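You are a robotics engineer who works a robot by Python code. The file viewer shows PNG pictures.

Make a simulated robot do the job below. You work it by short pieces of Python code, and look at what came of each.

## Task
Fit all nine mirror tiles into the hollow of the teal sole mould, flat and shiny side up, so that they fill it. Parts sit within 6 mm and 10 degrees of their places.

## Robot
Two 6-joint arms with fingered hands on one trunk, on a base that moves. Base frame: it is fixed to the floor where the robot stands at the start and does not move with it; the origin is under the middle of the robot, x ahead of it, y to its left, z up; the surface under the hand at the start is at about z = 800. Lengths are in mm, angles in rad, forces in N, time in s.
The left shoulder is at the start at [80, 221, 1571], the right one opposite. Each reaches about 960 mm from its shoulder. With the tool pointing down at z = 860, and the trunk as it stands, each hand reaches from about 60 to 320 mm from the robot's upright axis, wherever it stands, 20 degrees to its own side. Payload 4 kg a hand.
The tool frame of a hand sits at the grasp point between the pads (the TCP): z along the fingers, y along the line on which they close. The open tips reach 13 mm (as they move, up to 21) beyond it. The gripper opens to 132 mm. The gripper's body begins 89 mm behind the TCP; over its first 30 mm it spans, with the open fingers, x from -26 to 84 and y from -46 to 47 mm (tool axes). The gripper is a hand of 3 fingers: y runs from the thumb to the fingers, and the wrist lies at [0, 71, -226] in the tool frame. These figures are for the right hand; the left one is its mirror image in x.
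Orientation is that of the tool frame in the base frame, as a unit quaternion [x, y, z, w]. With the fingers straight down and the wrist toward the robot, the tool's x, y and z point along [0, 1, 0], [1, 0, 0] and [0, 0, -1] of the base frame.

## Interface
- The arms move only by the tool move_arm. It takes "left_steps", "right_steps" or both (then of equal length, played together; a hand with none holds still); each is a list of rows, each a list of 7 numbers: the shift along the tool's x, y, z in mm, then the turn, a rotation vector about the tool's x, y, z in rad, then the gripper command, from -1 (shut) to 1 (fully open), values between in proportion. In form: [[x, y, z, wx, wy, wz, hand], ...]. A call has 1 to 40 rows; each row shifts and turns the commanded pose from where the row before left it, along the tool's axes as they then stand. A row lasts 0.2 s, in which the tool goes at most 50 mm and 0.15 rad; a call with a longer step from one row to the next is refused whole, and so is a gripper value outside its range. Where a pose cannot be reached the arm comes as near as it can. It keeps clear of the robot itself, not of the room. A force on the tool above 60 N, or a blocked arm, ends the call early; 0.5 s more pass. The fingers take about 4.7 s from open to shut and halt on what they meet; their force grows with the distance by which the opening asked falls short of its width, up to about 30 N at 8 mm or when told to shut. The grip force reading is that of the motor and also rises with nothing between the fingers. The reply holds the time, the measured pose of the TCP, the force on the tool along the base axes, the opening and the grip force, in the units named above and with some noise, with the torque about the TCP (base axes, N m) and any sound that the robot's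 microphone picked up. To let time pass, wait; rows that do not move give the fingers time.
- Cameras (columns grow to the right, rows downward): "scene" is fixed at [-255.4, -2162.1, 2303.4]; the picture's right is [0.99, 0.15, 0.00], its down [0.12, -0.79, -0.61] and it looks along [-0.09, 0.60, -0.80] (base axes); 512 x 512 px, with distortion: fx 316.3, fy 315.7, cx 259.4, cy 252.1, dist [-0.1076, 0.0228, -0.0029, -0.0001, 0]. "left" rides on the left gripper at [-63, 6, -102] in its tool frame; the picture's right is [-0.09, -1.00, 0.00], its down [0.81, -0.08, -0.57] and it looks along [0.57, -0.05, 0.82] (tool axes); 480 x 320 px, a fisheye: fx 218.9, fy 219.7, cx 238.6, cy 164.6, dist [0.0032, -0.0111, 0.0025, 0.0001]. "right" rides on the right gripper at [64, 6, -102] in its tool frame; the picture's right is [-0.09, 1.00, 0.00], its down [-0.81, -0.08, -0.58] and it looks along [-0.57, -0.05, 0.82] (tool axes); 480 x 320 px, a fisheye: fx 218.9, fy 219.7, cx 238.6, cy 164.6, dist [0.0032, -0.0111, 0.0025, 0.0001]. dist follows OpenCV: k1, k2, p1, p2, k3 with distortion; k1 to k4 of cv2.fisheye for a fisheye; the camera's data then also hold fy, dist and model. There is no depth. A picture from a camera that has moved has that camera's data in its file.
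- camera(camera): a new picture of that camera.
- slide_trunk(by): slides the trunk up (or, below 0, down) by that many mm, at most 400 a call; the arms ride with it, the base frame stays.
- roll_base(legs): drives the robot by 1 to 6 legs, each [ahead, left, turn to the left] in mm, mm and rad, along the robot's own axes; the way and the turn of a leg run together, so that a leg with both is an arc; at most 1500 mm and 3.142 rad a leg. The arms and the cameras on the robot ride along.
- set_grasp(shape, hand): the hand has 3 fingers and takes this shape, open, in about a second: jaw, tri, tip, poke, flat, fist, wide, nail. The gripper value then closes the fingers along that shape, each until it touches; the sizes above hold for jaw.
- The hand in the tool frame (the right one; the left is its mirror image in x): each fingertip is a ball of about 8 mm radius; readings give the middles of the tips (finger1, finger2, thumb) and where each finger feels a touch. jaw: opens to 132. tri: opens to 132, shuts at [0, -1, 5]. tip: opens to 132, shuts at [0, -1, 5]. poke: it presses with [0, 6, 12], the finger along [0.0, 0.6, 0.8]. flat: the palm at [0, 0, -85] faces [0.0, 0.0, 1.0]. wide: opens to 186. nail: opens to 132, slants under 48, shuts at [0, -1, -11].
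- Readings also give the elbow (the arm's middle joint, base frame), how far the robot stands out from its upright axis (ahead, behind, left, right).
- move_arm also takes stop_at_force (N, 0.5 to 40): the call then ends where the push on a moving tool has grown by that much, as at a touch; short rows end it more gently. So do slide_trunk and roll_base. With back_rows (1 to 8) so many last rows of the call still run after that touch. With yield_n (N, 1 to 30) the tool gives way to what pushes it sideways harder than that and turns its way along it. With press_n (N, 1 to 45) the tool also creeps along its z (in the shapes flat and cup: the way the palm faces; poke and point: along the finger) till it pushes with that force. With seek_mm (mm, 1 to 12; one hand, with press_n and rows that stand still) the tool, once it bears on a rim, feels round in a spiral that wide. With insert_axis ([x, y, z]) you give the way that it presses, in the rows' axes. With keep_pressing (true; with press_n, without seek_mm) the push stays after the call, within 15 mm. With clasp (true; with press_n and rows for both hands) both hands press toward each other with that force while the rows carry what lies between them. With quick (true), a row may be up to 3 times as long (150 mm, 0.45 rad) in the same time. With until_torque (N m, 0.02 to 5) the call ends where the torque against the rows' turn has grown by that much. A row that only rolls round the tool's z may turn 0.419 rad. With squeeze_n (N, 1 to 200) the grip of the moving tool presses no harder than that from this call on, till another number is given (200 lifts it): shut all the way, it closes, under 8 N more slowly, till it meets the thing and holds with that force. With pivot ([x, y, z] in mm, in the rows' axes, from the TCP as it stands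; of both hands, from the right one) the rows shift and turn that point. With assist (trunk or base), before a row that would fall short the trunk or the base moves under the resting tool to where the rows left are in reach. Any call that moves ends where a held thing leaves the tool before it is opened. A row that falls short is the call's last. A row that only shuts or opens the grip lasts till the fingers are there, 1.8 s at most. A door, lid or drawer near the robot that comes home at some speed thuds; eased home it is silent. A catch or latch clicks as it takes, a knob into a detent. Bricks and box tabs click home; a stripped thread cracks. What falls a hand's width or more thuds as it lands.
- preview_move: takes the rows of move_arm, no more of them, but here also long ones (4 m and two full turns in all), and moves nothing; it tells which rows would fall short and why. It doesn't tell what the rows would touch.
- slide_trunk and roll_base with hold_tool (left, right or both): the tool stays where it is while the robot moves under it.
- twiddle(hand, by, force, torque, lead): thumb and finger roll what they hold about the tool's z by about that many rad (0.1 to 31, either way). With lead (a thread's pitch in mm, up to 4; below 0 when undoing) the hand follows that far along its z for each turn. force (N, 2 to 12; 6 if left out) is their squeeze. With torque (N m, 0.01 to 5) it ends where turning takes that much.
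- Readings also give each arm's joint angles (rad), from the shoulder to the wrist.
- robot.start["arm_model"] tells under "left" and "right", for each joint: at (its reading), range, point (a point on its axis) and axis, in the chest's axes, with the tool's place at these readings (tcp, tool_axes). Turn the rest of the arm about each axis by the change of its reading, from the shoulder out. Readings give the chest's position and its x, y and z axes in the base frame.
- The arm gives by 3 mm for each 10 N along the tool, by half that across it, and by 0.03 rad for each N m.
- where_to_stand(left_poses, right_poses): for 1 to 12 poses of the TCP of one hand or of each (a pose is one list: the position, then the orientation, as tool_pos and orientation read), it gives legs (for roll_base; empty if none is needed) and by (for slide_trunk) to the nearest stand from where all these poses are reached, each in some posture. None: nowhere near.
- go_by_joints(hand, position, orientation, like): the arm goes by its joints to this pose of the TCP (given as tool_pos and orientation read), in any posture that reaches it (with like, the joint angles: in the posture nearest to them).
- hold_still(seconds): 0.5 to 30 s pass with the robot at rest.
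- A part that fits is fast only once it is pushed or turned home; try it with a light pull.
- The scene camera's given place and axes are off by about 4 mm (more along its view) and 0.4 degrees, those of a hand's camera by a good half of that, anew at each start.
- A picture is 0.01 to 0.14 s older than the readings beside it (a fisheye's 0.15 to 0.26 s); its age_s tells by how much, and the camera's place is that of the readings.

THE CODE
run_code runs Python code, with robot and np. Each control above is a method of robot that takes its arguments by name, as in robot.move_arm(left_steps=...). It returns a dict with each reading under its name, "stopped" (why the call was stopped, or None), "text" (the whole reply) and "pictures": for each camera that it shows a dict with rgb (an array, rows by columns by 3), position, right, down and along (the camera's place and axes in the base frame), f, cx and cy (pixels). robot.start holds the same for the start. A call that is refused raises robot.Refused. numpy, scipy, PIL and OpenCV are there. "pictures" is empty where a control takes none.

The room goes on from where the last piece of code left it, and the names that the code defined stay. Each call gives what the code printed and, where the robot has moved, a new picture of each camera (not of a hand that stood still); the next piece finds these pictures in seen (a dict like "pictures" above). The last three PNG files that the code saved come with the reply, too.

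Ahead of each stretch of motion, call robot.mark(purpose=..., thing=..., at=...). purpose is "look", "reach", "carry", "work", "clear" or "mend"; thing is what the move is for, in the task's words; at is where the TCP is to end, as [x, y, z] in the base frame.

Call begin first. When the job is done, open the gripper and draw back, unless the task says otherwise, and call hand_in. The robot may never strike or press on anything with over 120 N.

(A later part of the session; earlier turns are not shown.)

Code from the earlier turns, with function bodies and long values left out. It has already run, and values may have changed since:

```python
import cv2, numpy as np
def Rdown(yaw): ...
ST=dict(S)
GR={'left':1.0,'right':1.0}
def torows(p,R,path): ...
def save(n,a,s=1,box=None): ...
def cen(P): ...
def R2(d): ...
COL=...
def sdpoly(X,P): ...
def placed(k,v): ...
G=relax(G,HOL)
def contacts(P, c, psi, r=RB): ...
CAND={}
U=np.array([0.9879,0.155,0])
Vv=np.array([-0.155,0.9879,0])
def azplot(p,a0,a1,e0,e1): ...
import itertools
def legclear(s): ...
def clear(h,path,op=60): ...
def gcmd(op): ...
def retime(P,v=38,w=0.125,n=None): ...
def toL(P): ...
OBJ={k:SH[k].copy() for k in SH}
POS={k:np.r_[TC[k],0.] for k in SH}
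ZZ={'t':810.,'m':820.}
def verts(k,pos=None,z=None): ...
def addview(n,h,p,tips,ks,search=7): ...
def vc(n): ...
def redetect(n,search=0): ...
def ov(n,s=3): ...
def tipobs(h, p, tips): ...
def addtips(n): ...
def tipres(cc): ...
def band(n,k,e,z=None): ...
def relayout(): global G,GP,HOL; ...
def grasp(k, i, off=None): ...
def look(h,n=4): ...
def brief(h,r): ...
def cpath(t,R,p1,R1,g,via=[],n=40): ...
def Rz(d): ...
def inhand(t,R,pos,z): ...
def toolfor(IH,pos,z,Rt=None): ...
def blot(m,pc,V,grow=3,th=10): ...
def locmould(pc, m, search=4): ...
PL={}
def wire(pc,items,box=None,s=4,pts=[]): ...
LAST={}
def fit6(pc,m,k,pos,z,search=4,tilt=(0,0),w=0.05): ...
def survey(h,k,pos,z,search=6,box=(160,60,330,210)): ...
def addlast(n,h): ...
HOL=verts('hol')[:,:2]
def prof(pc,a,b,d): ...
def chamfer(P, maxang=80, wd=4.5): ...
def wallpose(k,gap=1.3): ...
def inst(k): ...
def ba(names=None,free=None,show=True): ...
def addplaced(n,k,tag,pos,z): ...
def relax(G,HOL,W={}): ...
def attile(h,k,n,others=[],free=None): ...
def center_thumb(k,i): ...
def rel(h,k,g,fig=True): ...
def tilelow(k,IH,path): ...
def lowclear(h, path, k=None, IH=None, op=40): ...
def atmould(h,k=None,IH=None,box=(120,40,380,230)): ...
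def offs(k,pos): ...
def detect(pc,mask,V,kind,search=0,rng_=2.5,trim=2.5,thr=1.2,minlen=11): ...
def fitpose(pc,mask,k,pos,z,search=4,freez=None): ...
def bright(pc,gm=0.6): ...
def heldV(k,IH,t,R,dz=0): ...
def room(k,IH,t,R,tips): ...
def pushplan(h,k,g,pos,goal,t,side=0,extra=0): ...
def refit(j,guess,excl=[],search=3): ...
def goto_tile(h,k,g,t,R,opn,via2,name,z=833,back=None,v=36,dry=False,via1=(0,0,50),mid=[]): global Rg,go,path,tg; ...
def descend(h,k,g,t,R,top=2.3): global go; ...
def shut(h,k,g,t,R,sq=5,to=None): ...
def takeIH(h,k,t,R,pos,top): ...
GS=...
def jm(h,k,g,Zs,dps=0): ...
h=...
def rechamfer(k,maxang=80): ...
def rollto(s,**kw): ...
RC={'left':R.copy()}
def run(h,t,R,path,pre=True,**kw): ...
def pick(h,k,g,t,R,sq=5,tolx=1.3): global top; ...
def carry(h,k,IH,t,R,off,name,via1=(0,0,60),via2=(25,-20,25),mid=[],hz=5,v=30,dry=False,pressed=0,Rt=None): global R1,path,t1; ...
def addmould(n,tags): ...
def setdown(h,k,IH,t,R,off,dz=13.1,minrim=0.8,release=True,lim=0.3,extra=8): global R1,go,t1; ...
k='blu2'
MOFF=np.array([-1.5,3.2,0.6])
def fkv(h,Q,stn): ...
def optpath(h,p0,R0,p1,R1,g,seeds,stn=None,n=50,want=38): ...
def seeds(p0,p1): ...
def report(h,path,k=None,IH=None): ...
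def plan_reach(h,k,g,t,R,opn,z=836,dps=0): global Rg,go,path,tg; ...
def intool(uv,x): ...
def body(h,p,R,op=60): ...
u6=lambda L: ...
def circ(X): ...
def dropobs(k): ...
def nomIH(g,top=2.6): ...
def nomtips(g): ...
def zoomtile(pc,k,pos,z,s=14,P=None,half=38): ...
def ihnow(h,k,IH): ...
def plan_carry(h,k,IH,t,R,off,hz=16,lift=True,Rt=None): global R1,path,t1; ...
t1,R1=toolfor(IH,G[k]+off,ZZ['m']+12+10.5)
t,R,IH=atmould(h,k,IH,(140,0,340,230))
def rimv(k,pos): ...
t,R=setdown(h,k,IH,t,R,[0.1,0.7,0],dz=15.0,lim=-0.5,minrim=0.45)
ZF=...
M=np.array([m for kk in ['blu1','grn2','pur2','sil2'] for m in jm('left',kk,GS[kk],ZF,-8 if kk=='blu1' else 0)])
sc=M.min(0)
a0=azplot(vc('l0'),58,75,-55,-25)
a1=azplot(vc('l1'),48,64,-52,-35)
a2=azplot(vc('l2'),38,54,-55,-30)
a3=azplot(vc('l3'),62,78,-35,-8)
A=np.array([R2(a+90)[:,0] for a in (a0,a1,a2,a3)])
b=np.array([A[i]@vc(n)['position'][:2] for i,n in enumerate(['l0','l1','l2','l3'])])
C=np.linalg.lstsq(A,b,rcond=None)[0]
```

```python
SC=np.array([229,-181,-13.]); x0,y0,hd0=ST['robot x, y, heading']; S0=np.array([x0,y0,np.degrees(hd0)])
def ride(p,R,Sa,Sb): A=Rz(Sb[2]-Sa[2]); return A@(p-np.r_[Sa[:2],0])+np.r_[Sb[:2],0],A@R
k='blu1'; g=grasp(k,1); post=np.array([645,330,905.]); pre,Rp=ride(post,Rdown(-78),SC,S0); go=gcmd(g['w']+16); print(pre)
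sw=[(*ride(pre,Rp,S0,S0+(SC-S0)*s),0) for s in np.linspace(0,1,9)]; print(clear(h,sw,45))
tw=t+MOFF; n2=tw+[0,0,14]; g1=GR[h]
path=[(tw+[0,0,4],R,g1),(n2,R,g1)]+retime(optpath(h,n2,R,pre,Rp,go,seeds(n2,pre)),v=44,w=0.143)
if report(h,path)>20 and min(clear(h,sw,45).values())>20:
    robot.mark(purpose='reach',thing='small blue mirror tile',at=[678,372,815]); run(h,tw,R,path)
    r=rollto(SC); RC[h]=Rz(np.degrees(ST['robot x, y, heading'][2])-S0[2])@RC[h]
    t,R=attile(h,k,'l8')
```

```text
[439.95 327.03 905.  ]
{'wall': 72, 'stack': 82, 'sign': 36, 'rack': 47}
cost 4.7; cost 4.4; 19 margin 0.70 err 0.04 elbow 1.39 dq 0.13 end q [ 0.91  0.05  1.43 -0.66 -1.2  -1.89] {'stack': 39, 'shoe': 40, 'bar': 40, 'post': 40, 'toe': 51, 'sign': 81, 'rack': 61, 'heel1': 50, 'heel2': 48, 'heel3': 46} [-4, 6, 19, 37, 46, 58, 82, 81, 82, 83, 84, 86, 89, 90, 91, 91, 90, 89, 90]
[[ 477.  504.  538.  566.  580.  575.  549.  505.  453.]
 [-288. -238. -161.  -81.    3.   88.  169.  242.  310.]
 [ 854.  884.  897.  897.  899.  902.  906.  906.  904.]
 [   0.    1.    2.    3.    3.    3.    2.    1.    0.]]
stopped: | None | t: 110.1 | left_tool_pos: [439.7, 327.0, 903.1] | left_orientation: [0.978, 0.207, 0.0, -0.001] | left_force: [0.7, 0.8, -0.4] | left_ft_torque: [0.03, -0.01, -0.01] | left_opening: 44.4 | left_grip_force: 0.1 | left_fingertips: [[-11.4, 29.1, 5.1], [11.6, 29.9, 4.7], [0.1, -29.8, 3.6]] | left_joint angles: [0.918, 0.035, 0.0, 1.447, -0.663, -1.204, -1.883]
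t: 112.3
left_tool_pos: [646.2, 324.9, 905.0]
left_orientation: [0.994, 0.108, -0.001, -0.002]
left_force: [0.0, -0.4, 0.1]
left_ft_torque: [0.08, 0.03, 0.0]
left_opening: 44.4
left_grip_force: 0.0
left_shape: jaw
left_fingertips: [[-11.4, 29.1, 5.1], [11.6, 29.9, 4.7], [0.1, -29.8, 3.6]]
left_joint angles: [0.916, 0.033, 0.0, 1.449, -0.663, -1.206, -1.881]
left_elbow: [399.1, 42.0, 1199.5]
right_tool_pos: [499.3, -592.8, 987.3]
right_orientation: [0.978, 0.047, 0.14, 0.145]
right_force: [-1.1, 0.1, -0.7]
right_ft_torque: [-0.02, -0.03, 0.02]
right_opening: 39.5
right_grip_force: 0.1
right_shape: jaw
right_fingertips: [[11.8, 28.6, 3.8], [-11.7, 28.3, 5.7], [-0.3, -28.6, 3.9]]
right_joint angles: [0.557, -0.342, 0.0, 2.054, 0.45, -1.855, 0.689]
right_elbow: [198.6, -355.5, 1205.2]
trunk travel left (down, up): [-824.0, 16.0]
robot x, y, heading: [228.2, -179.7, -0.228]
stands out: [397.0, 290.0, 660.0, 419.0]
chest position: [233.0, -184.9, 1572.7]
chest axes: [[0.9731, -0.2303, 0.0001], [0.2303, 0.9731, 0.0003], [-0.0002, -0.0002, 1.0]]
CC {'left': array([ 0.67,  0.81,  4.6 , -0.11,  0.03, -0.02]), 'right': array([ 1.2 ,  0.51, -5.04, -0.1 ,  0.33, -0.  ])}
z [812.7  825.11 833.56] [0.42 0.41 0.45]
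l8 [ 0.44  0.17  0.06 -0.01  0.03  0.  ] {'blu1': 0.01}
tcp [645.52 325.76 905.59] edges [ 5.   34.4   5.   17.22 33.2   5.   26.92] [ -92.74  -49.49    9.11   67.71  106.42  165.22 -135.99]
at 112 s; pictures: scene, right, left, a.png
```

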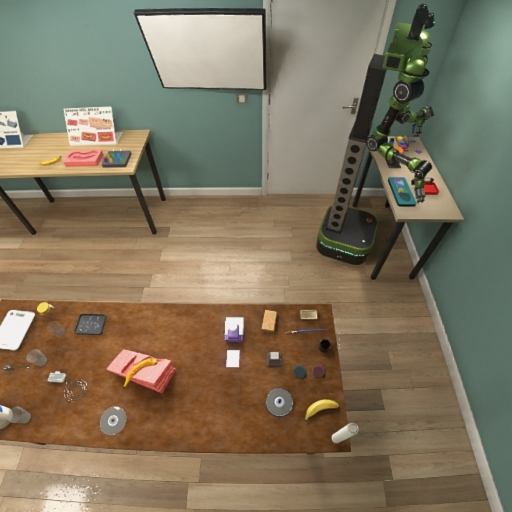

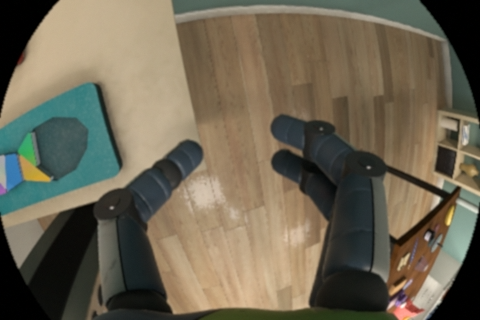

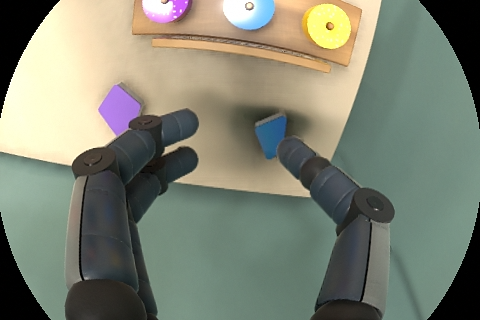

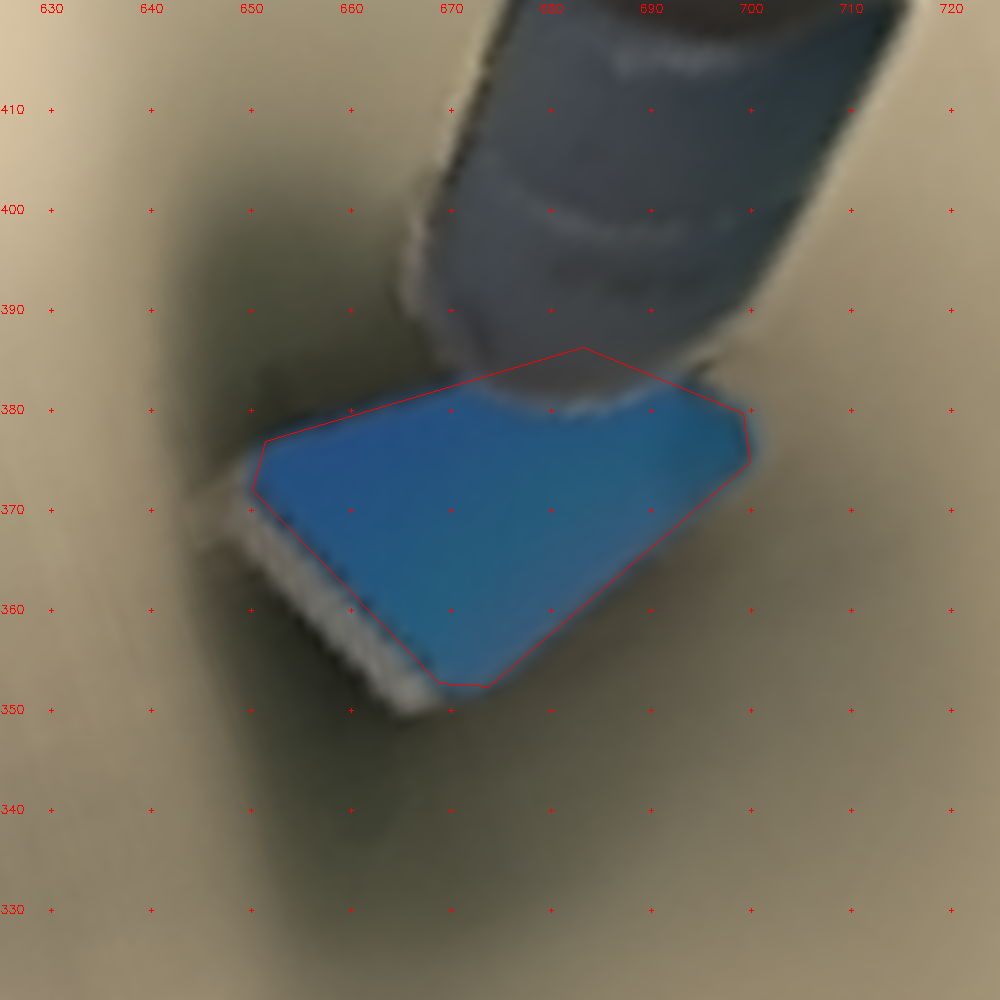

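```python
import inspect
r=robot.camera(camera='left'); save('a.png',r['pictures']['left']['rgb'])
r=robot.camera(camera='scene'); save('b.png',r['pictures']['scene']['rgb'])
print(h,k,t,np.degrees(np.arctan2(R[1,1],R[0,1])),g,POS[k],G[k]); print(OBJ[k]); print({j:offs(j,PL[j]) for j in PL})
```

```text
left blu1 [645.52 325.76 905.59] -77.60520301730341 {'psi': np.float64(-50.12541930777622), 'c': array([-2.46,  1.67]), 'w': np.float64(26.85), 'ang': array([-0., -0., 23.])} [677.37 369.85   0.  ] [ 516.03 -414.06  241.05]
[[ -8.58 -17.2 ]
 [ -3.58 -17.44]
 [ 22.57   4.91]
 [ 21.78   9.84]
 [  5.84  16.38]
 [-26.     6.99]
 [-27.28   2.16]]
{'pur1': array([-1.18, -1.11,  0.54]), 'sil1': array([ 1.11,  1.03, -0.21]), 'yel': array([ 0.8 , -2.  ,  0.18]), 'grn1': array([1.17, 0.12, 0.36]), 'blu2': array([-0.29,  2.65,  0.2 ])}
at 112 s; pictures: a.png, b.png
```

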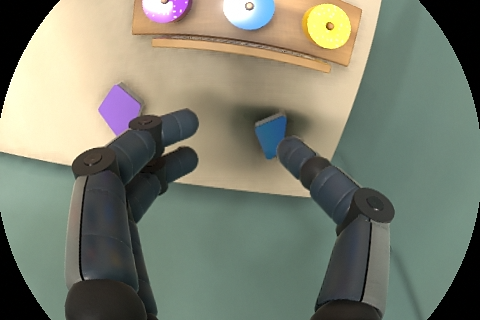

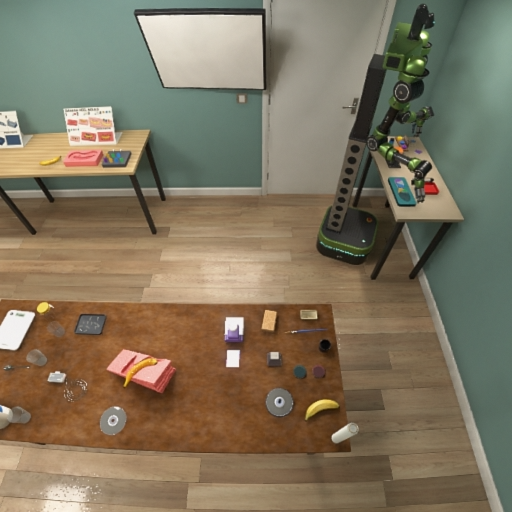

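```python
def layfig(items,s=6,box=None,name='b.png'):
    # items: list of (k,pos,g or None)
    A=HOL; x0,y0=A.min(0)-20; x1,y1=A.max(0)+20
    if box: x0,x1,y0,y1=box
    im=np.full((int((y1-y0)*s),int((x1-x0)*s),3),255,np.uint8); f=lambda P:np.round(np.c_[(P[:,0]-x0)*s,(y1-P[:,1])*s]).astype(np.int32)
    cv2.fillPoly(im,[f(HOL)],(60,60,60))
    for j in PL: cv2.fillPoly(im,[f(placed(j,PL[j]))],COL[j]); cv2.putText(im,j,tuple(int(v) for v in f(cen(placed(j,PL[j]))[None])[0]-[15,0]),0,0.5,(0,0,0))
    for j in G: cv2.polylines(im,[f(placed(j,G[j]))],True,(255,255,255) if j not in PL else (0,0,0))
    for j,pos,gg in items:
        cv2.fillPoly(im,[f(placed(j,pos))],COL[j]); cv2.putText(im,j,tuple(int(v) for v in f(cen(placed(j,pos))[None])[0]-[15,0]),0,0.5,(0,0,0))
    for j,pos,gg in items:
        if gg:
            c=pos[:2]+R2(pos[2])@gg['c']; cs=contacts(placed(j,pos),c,gg['psi']+pos[2])
            for _,_,b in cs: cv2.circle(im,tuple(int(v) for v in f(b[None])[0]),int(8*s),(255,0,0),1)
    save(name,im)
GS['blu1']=g
layfig([(j,G[j],GS[j]) for j in ['blu1','grn2','pur2','sil2']],4)
for j in ['blu1','grn2','pur2','sil2']: print(j,GS[j],POS[j],G[j])
P=OBJ[k]; print(np.linalg.norm(np.roll(P,-1,0)-P,axis=1),np.degrees(toL(P)[:,0]),cen(P))
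x=R2(g['psi']+90)[:,0]; print((P-g['c'])@x,(P-g['c'])@R2(g['psi'])[:,0], CAND[k])
```

```text
blu1 {'psi': np.float64(-50.12541930777622), 'c': array([-2.46,  1.67]), 'w': np.float64(26.85), 'ang': array([-0., -0., 23.])} [677.37 369.85   0.  ] [ 516.03 -414.06  241.05]
grn2 {'psi': np.float64(-70.50084581197393), 'c': array([-0.15,  2.94]), 'w': np.float64(32.6), 'ang': array([  0.  ,  -0.  , -13.83])} [339.21 346.62   0.  ] [ 485.84 -414.94  -64.36]
pur2 {'psi': np.float64(-122.00794982394747), 'c': array([-2.77,  3.87]), 'w': np.float64(44.85), 'ang': array([  0.  ,   0.  , -19.38])} [696.13 210.14   0.  ] [ 510.11 -365.62  133.31]
sil2 {'psi': np.float64(137.6678145203304), 'c': array([3.05, 1.38]), 'w': np.float64(35.1), 'ang': array([  0.  ,  -0.  , -13.41])} [702.12 -57.75   0.  ] [ 471.6  -386.72   59.51]
[ 5.   34.4   5.   17.22 33.2   5.   26.92] [ -92.74  -49.49    9.11   67.71  106.42  165.22 -135.99] [-2.48  1.12]
[-16.8  -13.12  21.29  23.84  15.8  -14.66 -18.74] [ 10.57  13.95  13.57   9.27  -5.96 -19.17 -16.28] [{'q': np.float64(20.802418290480926), 'typ': 'edge', 'psi': np.float64(-10.146933253183732), 'off': np.float64(0.0), 'c': array([ 512.34, -415.18]), 'w': np.float64(25.75), 'ang': array([ -0. ,  -0. , -20.8]), 'balls': array([[ 535.  , -407.05],
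       [ 530.78, -430.67],
       [ 491.79, -411.5 ]]), 'over': {'grn2': 14.2}}, {'q': np.float64(20.80241829049042), 'typ': 'edge', 'psi': np.float64(-169.3445149627042), 'off': np.float64(0.0), 'c': array([ 513.69, -415.33]), 'w': np.float64(25.5), 'ang': array([ 0. , -0. , 20.8]), 'balls': array([[ 495.52, -430.96],
       [ 491.08, -407.38],
       [ 534.09, -411.5 ]]), 'over': {'sil2': 2.1, 'grn2': 14.6}}, {'q': np.float64(21.0177515896262), 'typ': 'edge', 'psi': np.float64(105.19924268876292), 'off': np.float64(0.0), 'c': array([ 513.78, -416.59]), 'w': np.float64(36.0), 'ang': array([  2.32,  -0.  , -21.02]), 'balls': array([[ 495.38, -394.64],
       [ 518.54, -388.35],
       [ 520.59, -441.68]]), 'over': {'pur2': 14.4, 'sil2': 5.3, 'grn2': 1.8}}, {'q': np.float64(21.1343374294616), 'typ': 'strad', 'psi': np.float64(-74.80075731123708), 'off': np.float64(-8.0), 'c': array([ 505.94, -418.26]), 'w': np.float64(35.125), 'ang': array([ 21.02, -43.78,   0.  ]), 'balls': array([[ 524.06, -439.18],
       [ 501.23, -446.68],
       [ 499.24, -393.59]]), 'over': {'pur2': 13.5, 'sil2': 1.4, 'grn2': 3.2}}, {'q': np.float64(23.25490191755583), 'typ': 'strad', 'psi': np.float64(112.21699427841918), 'off': np.float64(1.0), 'c': array([ 512.9 , -416.68]), 'w': np.float64(35.0), 'ang': array([ 27.52,  -7.02, -14.  ]), 'balls': array([[ 491.87, -396.92],
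       [ 514.65, -389.23],
       [ 522.54, -440.29]]), 'over': {'pur2': 14.7, 'sil2': 9.5, 'grn2': 3.1}}, {'q': np.float64(25.39614721742801), 'typ': 'strad', 'psi': np.float64(169.85306674681624), 'off': np.float64(-6.0), 'c': array([ 514.44, -409.46]), 'w': np.float64(23.625), 'ang': array([ 20.8 , -64.65,   0.  ]), 'balls': array([[ 492.95, -417.81],
       [ 496.93, -394.14],
       [ 533.95, -412.95]]), 'over': {'pur2': 11.3, 'sil2': 3.7, 'grn2': 14.4}}]
at 112 s; pictures: b.png
```

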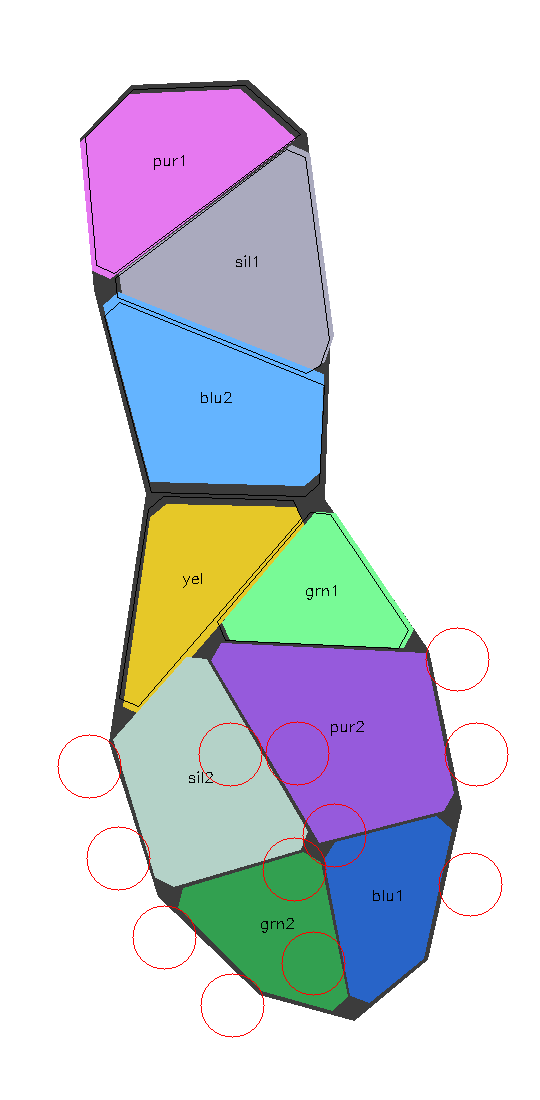

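```python
def graspat(k,psi,off):
    P=OBJ[k]; c0=cen(P)+off*R2(psi+90)[:,0]; c=contacts(P,c0,psi); f=max(c[0][0],c[1][0])
    return dict(psi=psi,c=c0+R2(psi)[:,0]*(f+c[2][0])/2,w=f-c[2][0]-15.4,ang=np.array([d[1] for d in c]),balls=np.array([d[2] for d in c]))
for off in (0,1,2,3,4,5):
    g2=graspat(k,-58,off); P=OBJ[k]; e=(P[2]-P[1])/np.linalg.norm(P[2]-P[1]); print(off,g2['w'],g2['ang'],(g2['balls']-P[1])@e)
g2=graspat(k,-58,3.7)
tg=np.r_[POS[k][:2]+R2(POS[k][2])@g2['c'],836]; Rg=Rdown(g2['psi']); go=gcmd(41)
path=retime(cpath(t,R,tg,Rg,go,via=[tg+[0,0,40]]),v=30,w=0.12); report(h,path); print(clear(h,[(tg-[0,0,21],Rg,go)],42))
```

```text
0 27.85 [ 8.51 -9.02 15.58] [21.88 -2.34 15.93]
1 27.6 [ 8.51 -1.58 15.58] [22.9  -1.35 16.88]
2 27.35 [ 8.51  5.93 15.58] [23.93 -0.36 17.83]
3 26.85 [ 8.51  8.51 15.58] [24.92  0.66 18.79]
4 26.6 [ 8.51  8.51 15.58] [25.94  1.65 19.74]
5 26.1 [ 8.51  8.51 15.58] [26.93  2.68 20.69]
5 margin 0.73 err 0.06 elbow 0.76 dq 0.20 end q [ 0.93  0.38  0.76 -0.77 -1.16 -1.38] {'wall': 8, 'sign': 46, 'rack': 73} [85, 72, 55, 33, 21]
[[662. 678.]
 [349. 371.]
 [887. 848.]
 [  0.   0.]]
{'wall': 8, 'sign': 46, 'rack': 71}
at 112 s; pictures: none, as the robot has not moved
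```

```python
for ps,off in ((-58,4),(-62,4.5),(-65,5),(-68,5.5)):
    g2=graspat(k,ps,off); tg=np.r_[POS[k][:2]+g2['c'],815.5]; X,r=body(h,tg,Rdown(ps),42); d=822-X@U-r
    print(ps,g2['w'],g2['ang'],(g2['balls']-P[1])@e,clear(h,[(tg,Rdown(ps),go)],42),X[d.argmin()],r[d.argmin()])
```

```text
-58 26.6 [ 8.51  8.51 15.58] [25.94  1.65 19.74] {'wall': 8, 'sign': 46, 'rack': 72} [ 716.7  311.6 1041.5] 58
-62 27.1 [12.51 12.51 11.58] [25.16  0.54 21.46] {'wall': 12, 'sign': 46, 'rack': 71} [ 713.13  308.63 1041.5 ] 58
-65 27.6 [15.51 14.13  8.58] [24.73 -0.2  22.86] {'wall': 15, 'sign': 46, 'rack': 71} [ 710.38  306.69 1041.5 ] 58
-68 28.35 [18.51 11.34  5.58] [24.33 -0.97 24.3 ] {'wall': 18, 'sign': 45, 'rack': 71} [ 707.48  305.   1041.5 ] 58
at 112 s; pictures: none, as the robot has not moved
```

```python
g0=g; g=graspat(k,-62,6.0); print(g,(g['balls']-P[1])@e)
tg=np.r_[POS[k][:2]+R2(POS[k][2])@g['c'],836]; Rg=Rdown(g['psi']); go=gcmd(41)
path=retime(cpath(t,R,tg,Rg,go,via=[tg+[0,0,40]]),v=30,w=0.12); report(h,path)
robot.mark(purpose='reach',thing='small blue mirror tile',at=[float(tg[0]),float(tg[1]),815.5])
run(h,t,R,path); t,R=attile(h,k,'l9')
```

```text
{'psi': -62, 'c': array([3.7 , 2.28]), 'w': np.float64(26.35), 'ang': array([12.51, 12.51, 11.58]), 'balls': array([[ 21.63,  -5.89],
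       [  2.91, -21.79],
       [ -6.1 ,  20.71]])} [26.68  2.11 22.87]
5 margin 0.75 err 0.05 elbow 0.78 dq 0.19 end q [ 0.93  0.36  0.78 -0.78 -1.12 -1.44] {'wall': 10, 'sign': 46, 'rack': 74} [85, 71, 54, 33, 21]
[[664. 680.]
 [350. 371.]
 [886. 848.]
 [  0.   0.]]
stopped: | None | t: 113.7 | left_tool_pos: [686.4, 371.8, 834.4] | left_orientation: [0.971, 0.24, 0.001, 0.002] | left_force: [-0.2, -0.1, 0.1] | left_ft_torque: [0.04, 0.01, 0.01] | left_opening: 42.2 | left_grip_force: 0.1 | left_fingertips: [[-11.4, 29.1, 5.1], [12.3, 28.6, 4.5], [0.1, -30.7, 3.7]] | left_joint angles: [0.93, 0.356, 0.0, 0.803, -0.764, -1.124, -1.449]
CC {'left': array([ 0.69,  0.74,  4.46, -0.12,  0.01, -0.02]), 'right': array([ 1.2 ,  0.52, -5.07, -0.1 ,  0.33, -0.  ])}
z [812.74 825.14 833.59] [0.42 0.41 0.45]
l9 [-0.16 -0.77 -0.66  0.03 -0.   -0.  ] {'blu1': 0.03}
tcp [684.51 371.45 835.62] edges [ 5.   34.54  5.   17.4  32.93  5.   26.67] [ -92.99  -49.86    9.33   68.52  106.33  165.11 -136.11]
at 114 s; pictures: scene, left, a.png
```

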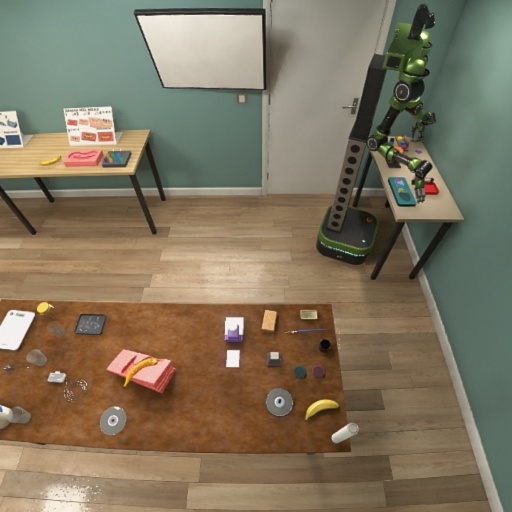

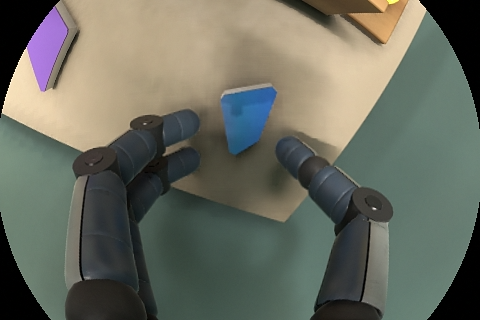

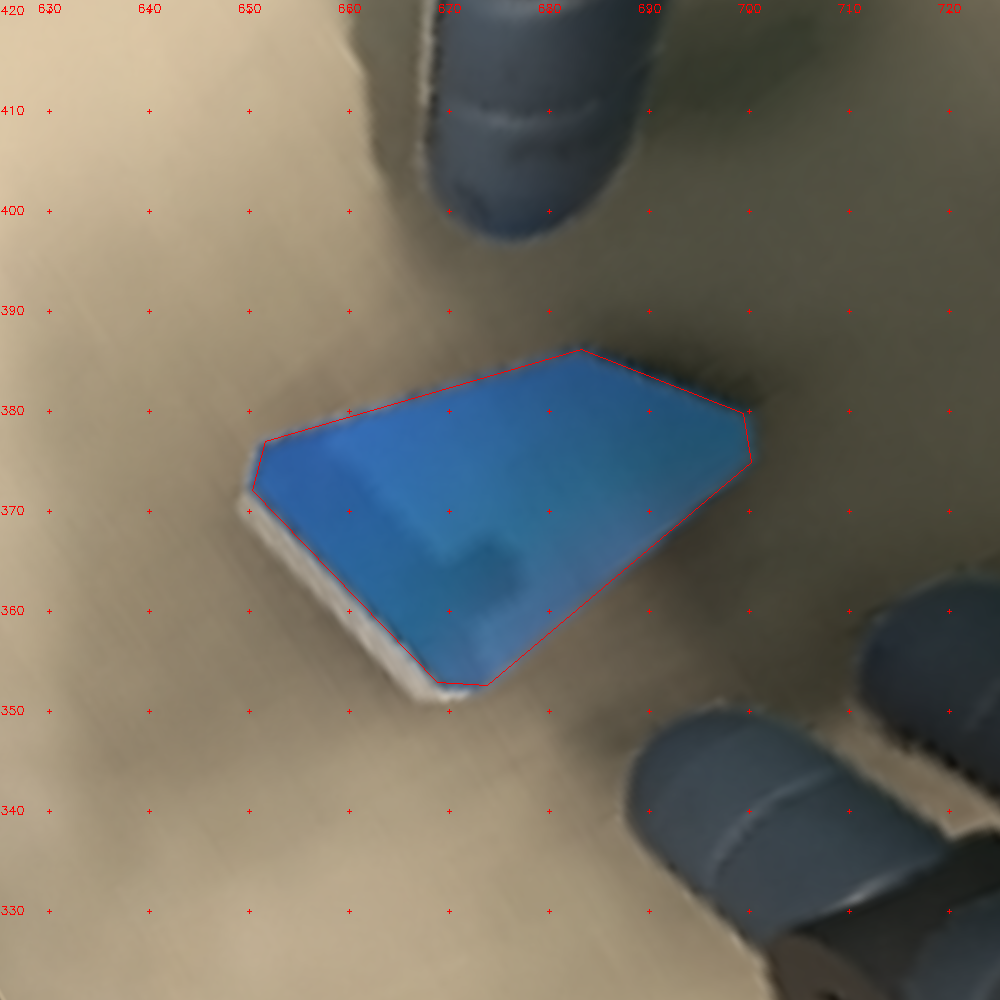

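```python
g=graspat(k,-62,6.3); P=OBJ[k]; e=(P[2]-P[1])/np.linalg.norm(P[2]-P[1]); print(g,(g['balls']-P[1])@e)
t,R,pos,z,c=descend(h,k,g,t,R,2.8); print(ST.get('left_touch'))
```

```text
{'psi': -62, 'c': array([4.11, 2.65]), 'w': np.float64(26.1), 'ang': array([12.14, 12.14, 11.67]), 'balls': array([[ 22.09,  -5.62],
       [  3.25, -21.31],
       [ -5.64,  20.97]])} [27.08  2.56 23.02]
stopped: | None | t: 114.9 | left_tool_pos: [680.2, 373.8, 814.2] | left_orientation: [0.97, 0.245, 0.001, -0.002] | left_force: [-0.4, -0.6, 1.3] | left_ft_torque: [0.01, 0.0, 0.04] | left_opening: 41.9 | left_grip_force: 0.1 | left_fingertips: [[-11.4, 29.1, 5.1], [12.3, 28.6, 4.5], [0.1, -30.7, 3.7]] | left_touch: [[-13.0, 27.6, 14.5], -, [-1.2, -31.8, 14.6]] | left_joint angles: [0.937, 0.4, 0.0, 0.661, -0.812, -1.056, -1.365]
tcp [679.46 373.4  816.59] tile [ 0.83 -0.17  0.06] 814.2 res 0.06 | grasp point in tool [2.   2.29 2.42] yaw err -0.2 tilt [ 0.14 -0.25]
[[-13.0, 27.6, 14.5], None, [-1.2, -31.8, 14.6]]
at 115 s; pictures: scene, left, a.png
```

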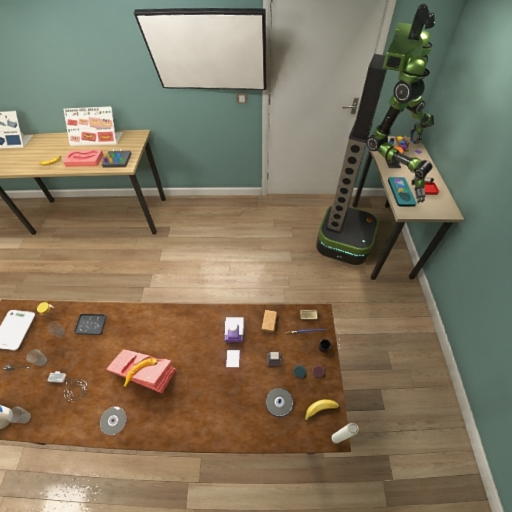

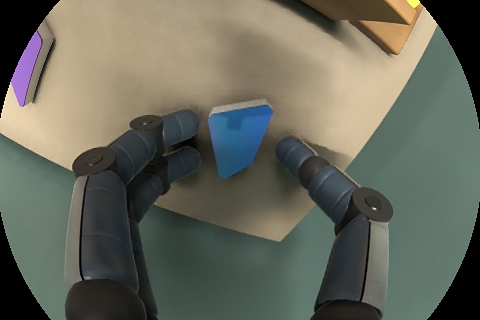

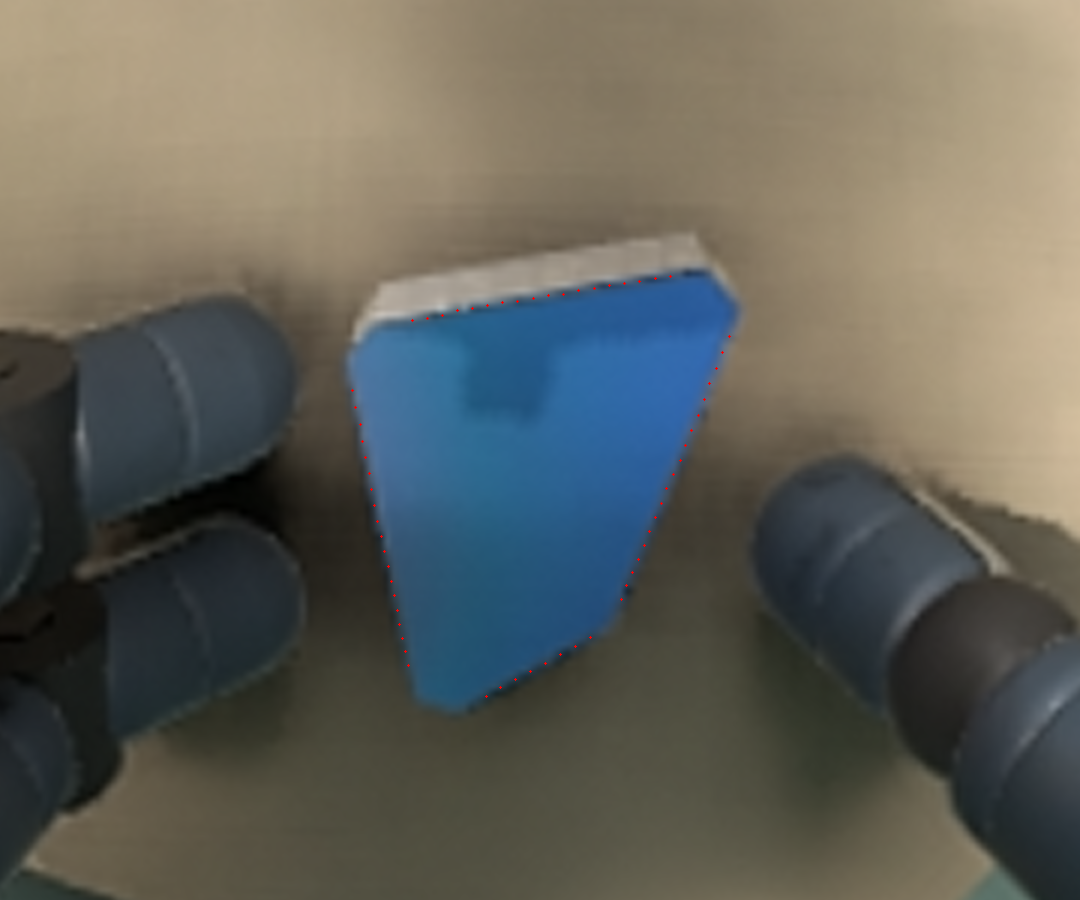

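```python
to=t+R@[2.0,1.5,-0.4]; run(h,t,R,[(to,R,-1),(to,R,-1)],pre=False,squeeze_n=5)
POS0=POS[k].copy()
p,pc,m,t,R=look(h,5); LAST.update(p=p,pc=pc,m=m)
best=min((fitpose(pc,m,k,POS[k]+[0,0,a],ZZ['t'],4,0.01) for a in (0,-6,-12)),key=lambda r:r[2]); pos,z,e_,o=best; print(pos-POS[k],z,e_,t)
save('a.png',wire(pc,[],(150,60,330,210),6,[o]))
```

```text
stopped: | None | t: 115.8 | left_tool_pos: [683.2, 373.1, 815.2] | left_orientation: [0.97, 0.244, 0.0, -0.004] | left_force: [0.3, 1.2, 2.6] | left_ft_torque: [0.09, 0.03, 0.0] | left_opening: 23.5 | left_grip_force: 0.1 | left_fingertips: [[-12.4, 19.8, 4.8], [11.6, 19.6, 5.3], [0.7, -20.5, 3.7]] | left_touch: [-, -, [-0.6, -21.1, 13.9]] | left_joint angles: [0.932, 0.408, 0.0, 0.646, -0.817, -1.056, -1.354]
[0.55 0.74 0.04] 813.1755377030246 0.04261710333174738 [681.65 373.89 814.95]
at 116 s; pictures: scene, left, a.png
```

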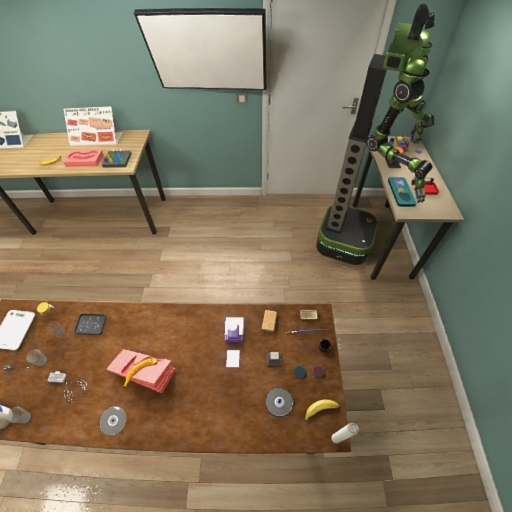

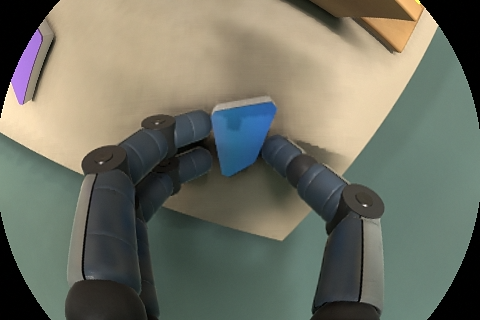

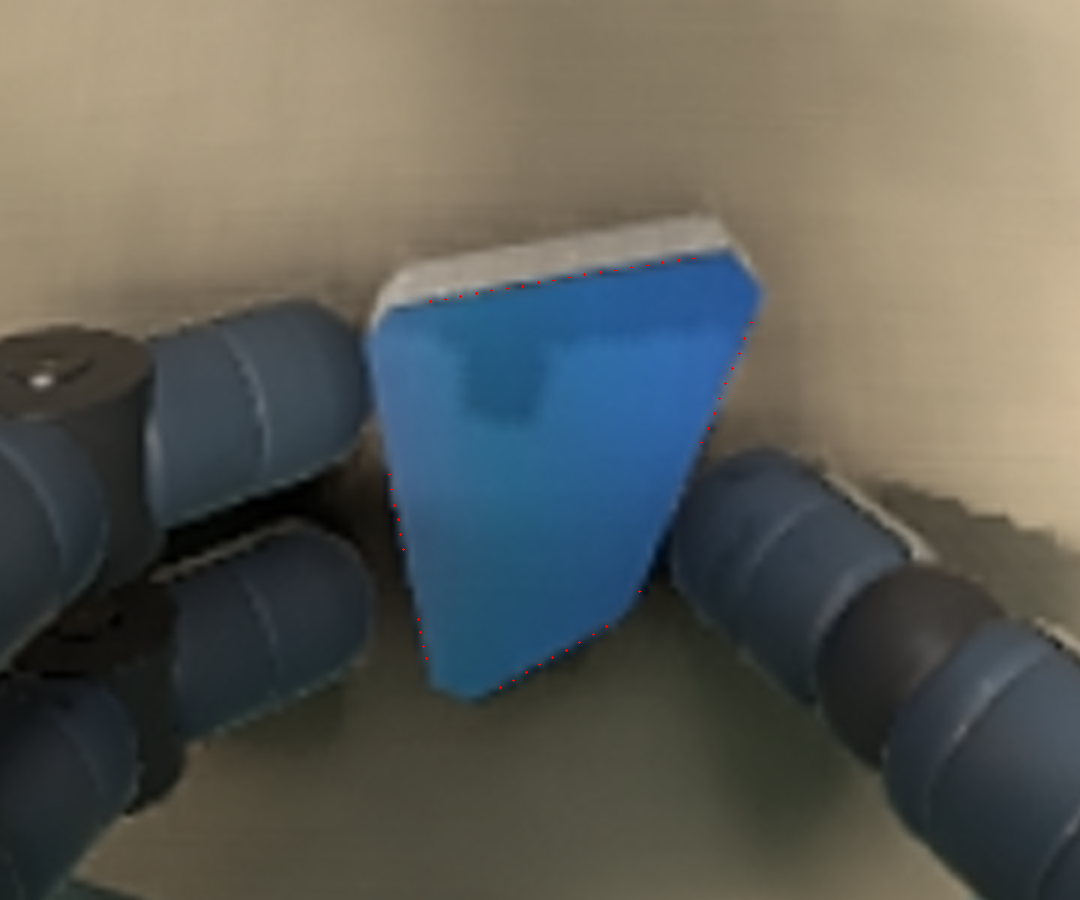

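```python
r=robot.camera(camera='left'); print(r['text'][:600])
run(h,t,R,[(t,R,-1)],pre=False,squeeze_n=5)
p,pc,m,t,R=look(h,5); LAST.update(p=p,pc=pc,m=m)
best=min((fitpose(pc,m,k,POS[k]+[0,0,a],ZZ['t'],4,0.01) for a in (0,-6,-12)),key=lambda r:r[2]); pos,z,e_,o=best; print(pos-POS[k],z,e_,t)
save('a.png',wire(pc,[],(150,60,330,210),6,[o]))
```

```text
taken
stopped: | None | t: 116.7 | left_tool_pos: [682.6, 372.5, 814.6] | left_orientation: [0.97, 0.244, 0.0, -0.002] | left_force: [-0.5, 0.2, 2.7] | left_mean force: [-0.6, 0.82, 3.0] | left_ft_torque: [-0.02, -0.01, 0.01] | left_opening: 20.5 | left_grip_force: 5.0 | left_fingertips: [[-12.2, 19.2, 4.9], [12.0, 17.4, 5.4], [-0.3, -18.4, 3.9]] | left_touch: [[-11.9, 15.5, 8.9], [12.0, 11.1, 5.3], [-1.8, -12.1, 3.9]] | left_joint angles: [0.932, 0.41, 0.0, 0.644, -0.812, -1.054, -1.356]
[-1.31 -2.5  -6.46] 814.8061040040891 0.057113585043387934 [681.14 371.96 816.48]
at 117 s; pictures: scene, left, a.png
```

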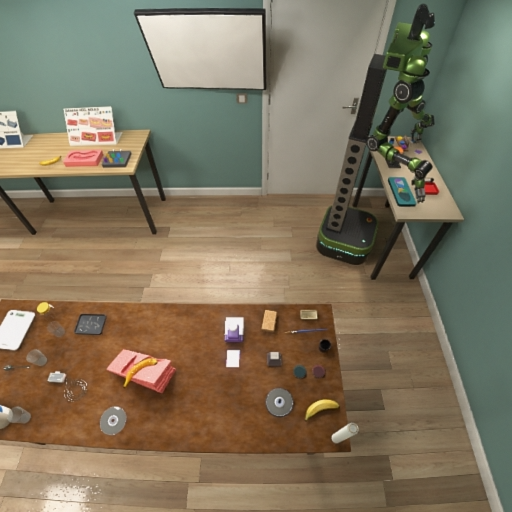

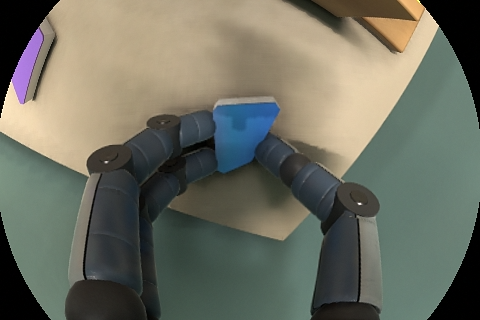

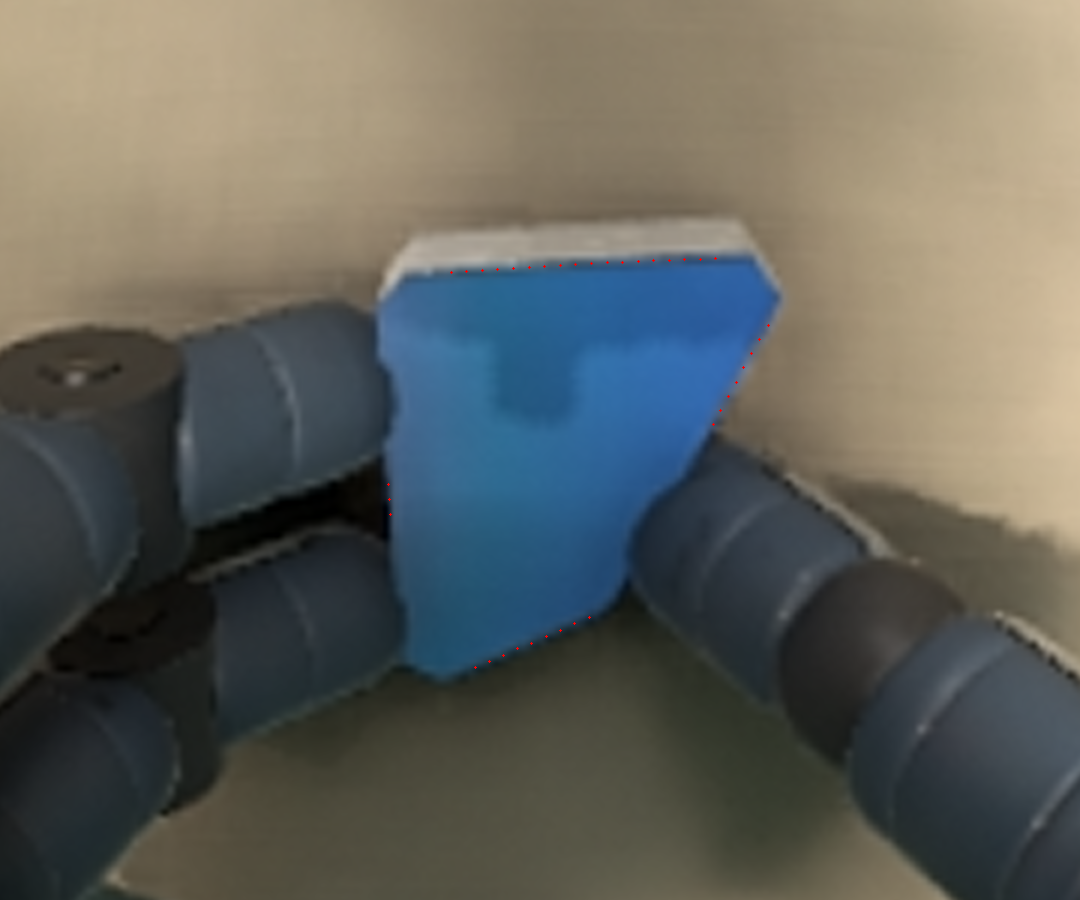

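```python
IH=takeIH(h,k,t,R,pos,2.0); print(IH)
yy=IH[1].T@[0,1,0]; g=dict(g0); g['psi']=np.degrees(np.arctan2(yy[1],yy[0])); g['w']=23.5; print(g)
off=np.array([-2.2,0.8,0]); plan_carry(h,k,IH,t,R,off)
print(robot.preview_move(left_steps=torows(t,R,path))['text'])
```

```text
(array([-6.52,  1.59,  1.99]), array([[ 0.82,  0.57,  0.  ],
       [ 0.57, -0.82, -0.  ],
       [-0.  ,  0.  , -1.  ]]))
{'psi': np.float64(-55.33953982271372), 'c': array([-2.46,  1.67]), 'w': 23.5, 'ang': array([-0., -0., 23.])}
cost 7.2; cost 6.9; 26 margin 0.49 err 0.07 elbow 0.66 dq 0.21 end q [-1.15  0.24  1.03 -0.73 -1.29 -1.44] {'wall': 10, 'bar': 80, 'post': 80, 'sign': 50, 'rack': 75, 'tray': 46} [4, 10, 24, 44, 56, 63, 66, 67, 67, 66, 64, 63, 62, 62, 62, 63, 64, 65, 67, 68, 46, 46, 37, 40, 27, 16]
[[ 681.  687.  691.  690.  682.  668.  649.  628.  607.  585.  561.  536.  515.]
 [ 372.  331.  261.  188.  116.   44.  -26.  -96. -166. -236. -305. -373. -416.]
 [ 825.  860.  880.  885.  883.  880.  879.  879.  881.  884.  885.  879.  856.]
 [   0.    3.    4.    5.    5.    5.    5.    4.    3.    3.    2.    1.    0.]]
every row is in reach
left fingertips at the last pose, as now bent (base frame): [[496.0, -405.0, 848.0], [500.0, -428.0, 848.0], [534.0, -413.0, 849.0]]
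at 117 s; pictures: scene
```

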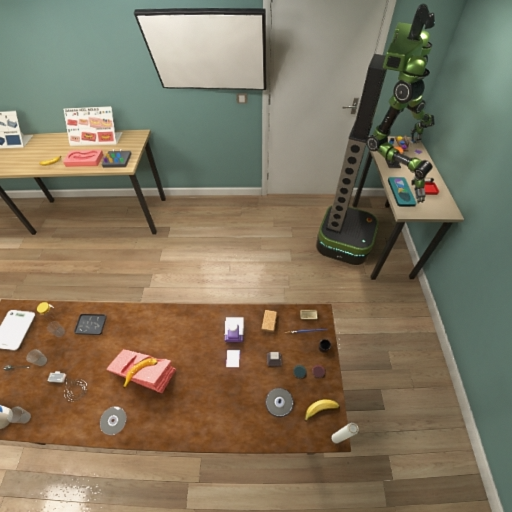

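```python
robot.mark(purpose='carry',thing='small blue mirror tile',at=[float(t1[0]),float(t1[1]),839.0])
run(h,t,R,path,pre=False); t,R,IH=atmould(h,k,IH)
```

```text
stopped: | None | t: 123.2 | left_tool_pos: [518.7, -415.0, 852.4] | left_orientation: [0.742, -0.67, 0.0, -0.002] | left_force: [1.0, -0.2, -0.4] | left_ft_torque: [0.01, -0.03, 0.02] | left_opening: 20.0 | left_grip_force: 3.3 | left_fingertips: [[-12.2, 19.2, 4.9], [12.1, 17.8, 4.9], [-0.3, -18.4, 3.9]] | left_touch: [[-11.5, 12.9, 4.8], [11.3, 10.5, 5.2], [-2.3, -10.9, 4.0]] | left_joint angles: [-1.143, 0.243, 0.0, 1.028, -0.735, -1.285, -1.445]
mould fix [ 0.07  3.2   2.87  0.   -0.09  0.29] res 0.17 164
tcp [ 518.8  -419.32  853.57] tilt [-0.21 -0.27]
slip [0.23 0.25 0.06] res 0.27 free-z 1.0 | tile - goal [ 0.81  1.32 -0.2 ] bottom over rim 14.5
  pur1 not seen
  sil1 not seen
  yel off goal [ 0.63 -1.77 -0.43] moved [-0.21  0.2  -0.61] res 0.03 n 23 [3 5]
  grn1 off goal [ 1.19 -1.53  1.24] moved [-0.03 -1.55  0.88] res 0.18 n 25 [5]
  blu2 not seen
at 123 s; pictures: scene, left, a.png
```

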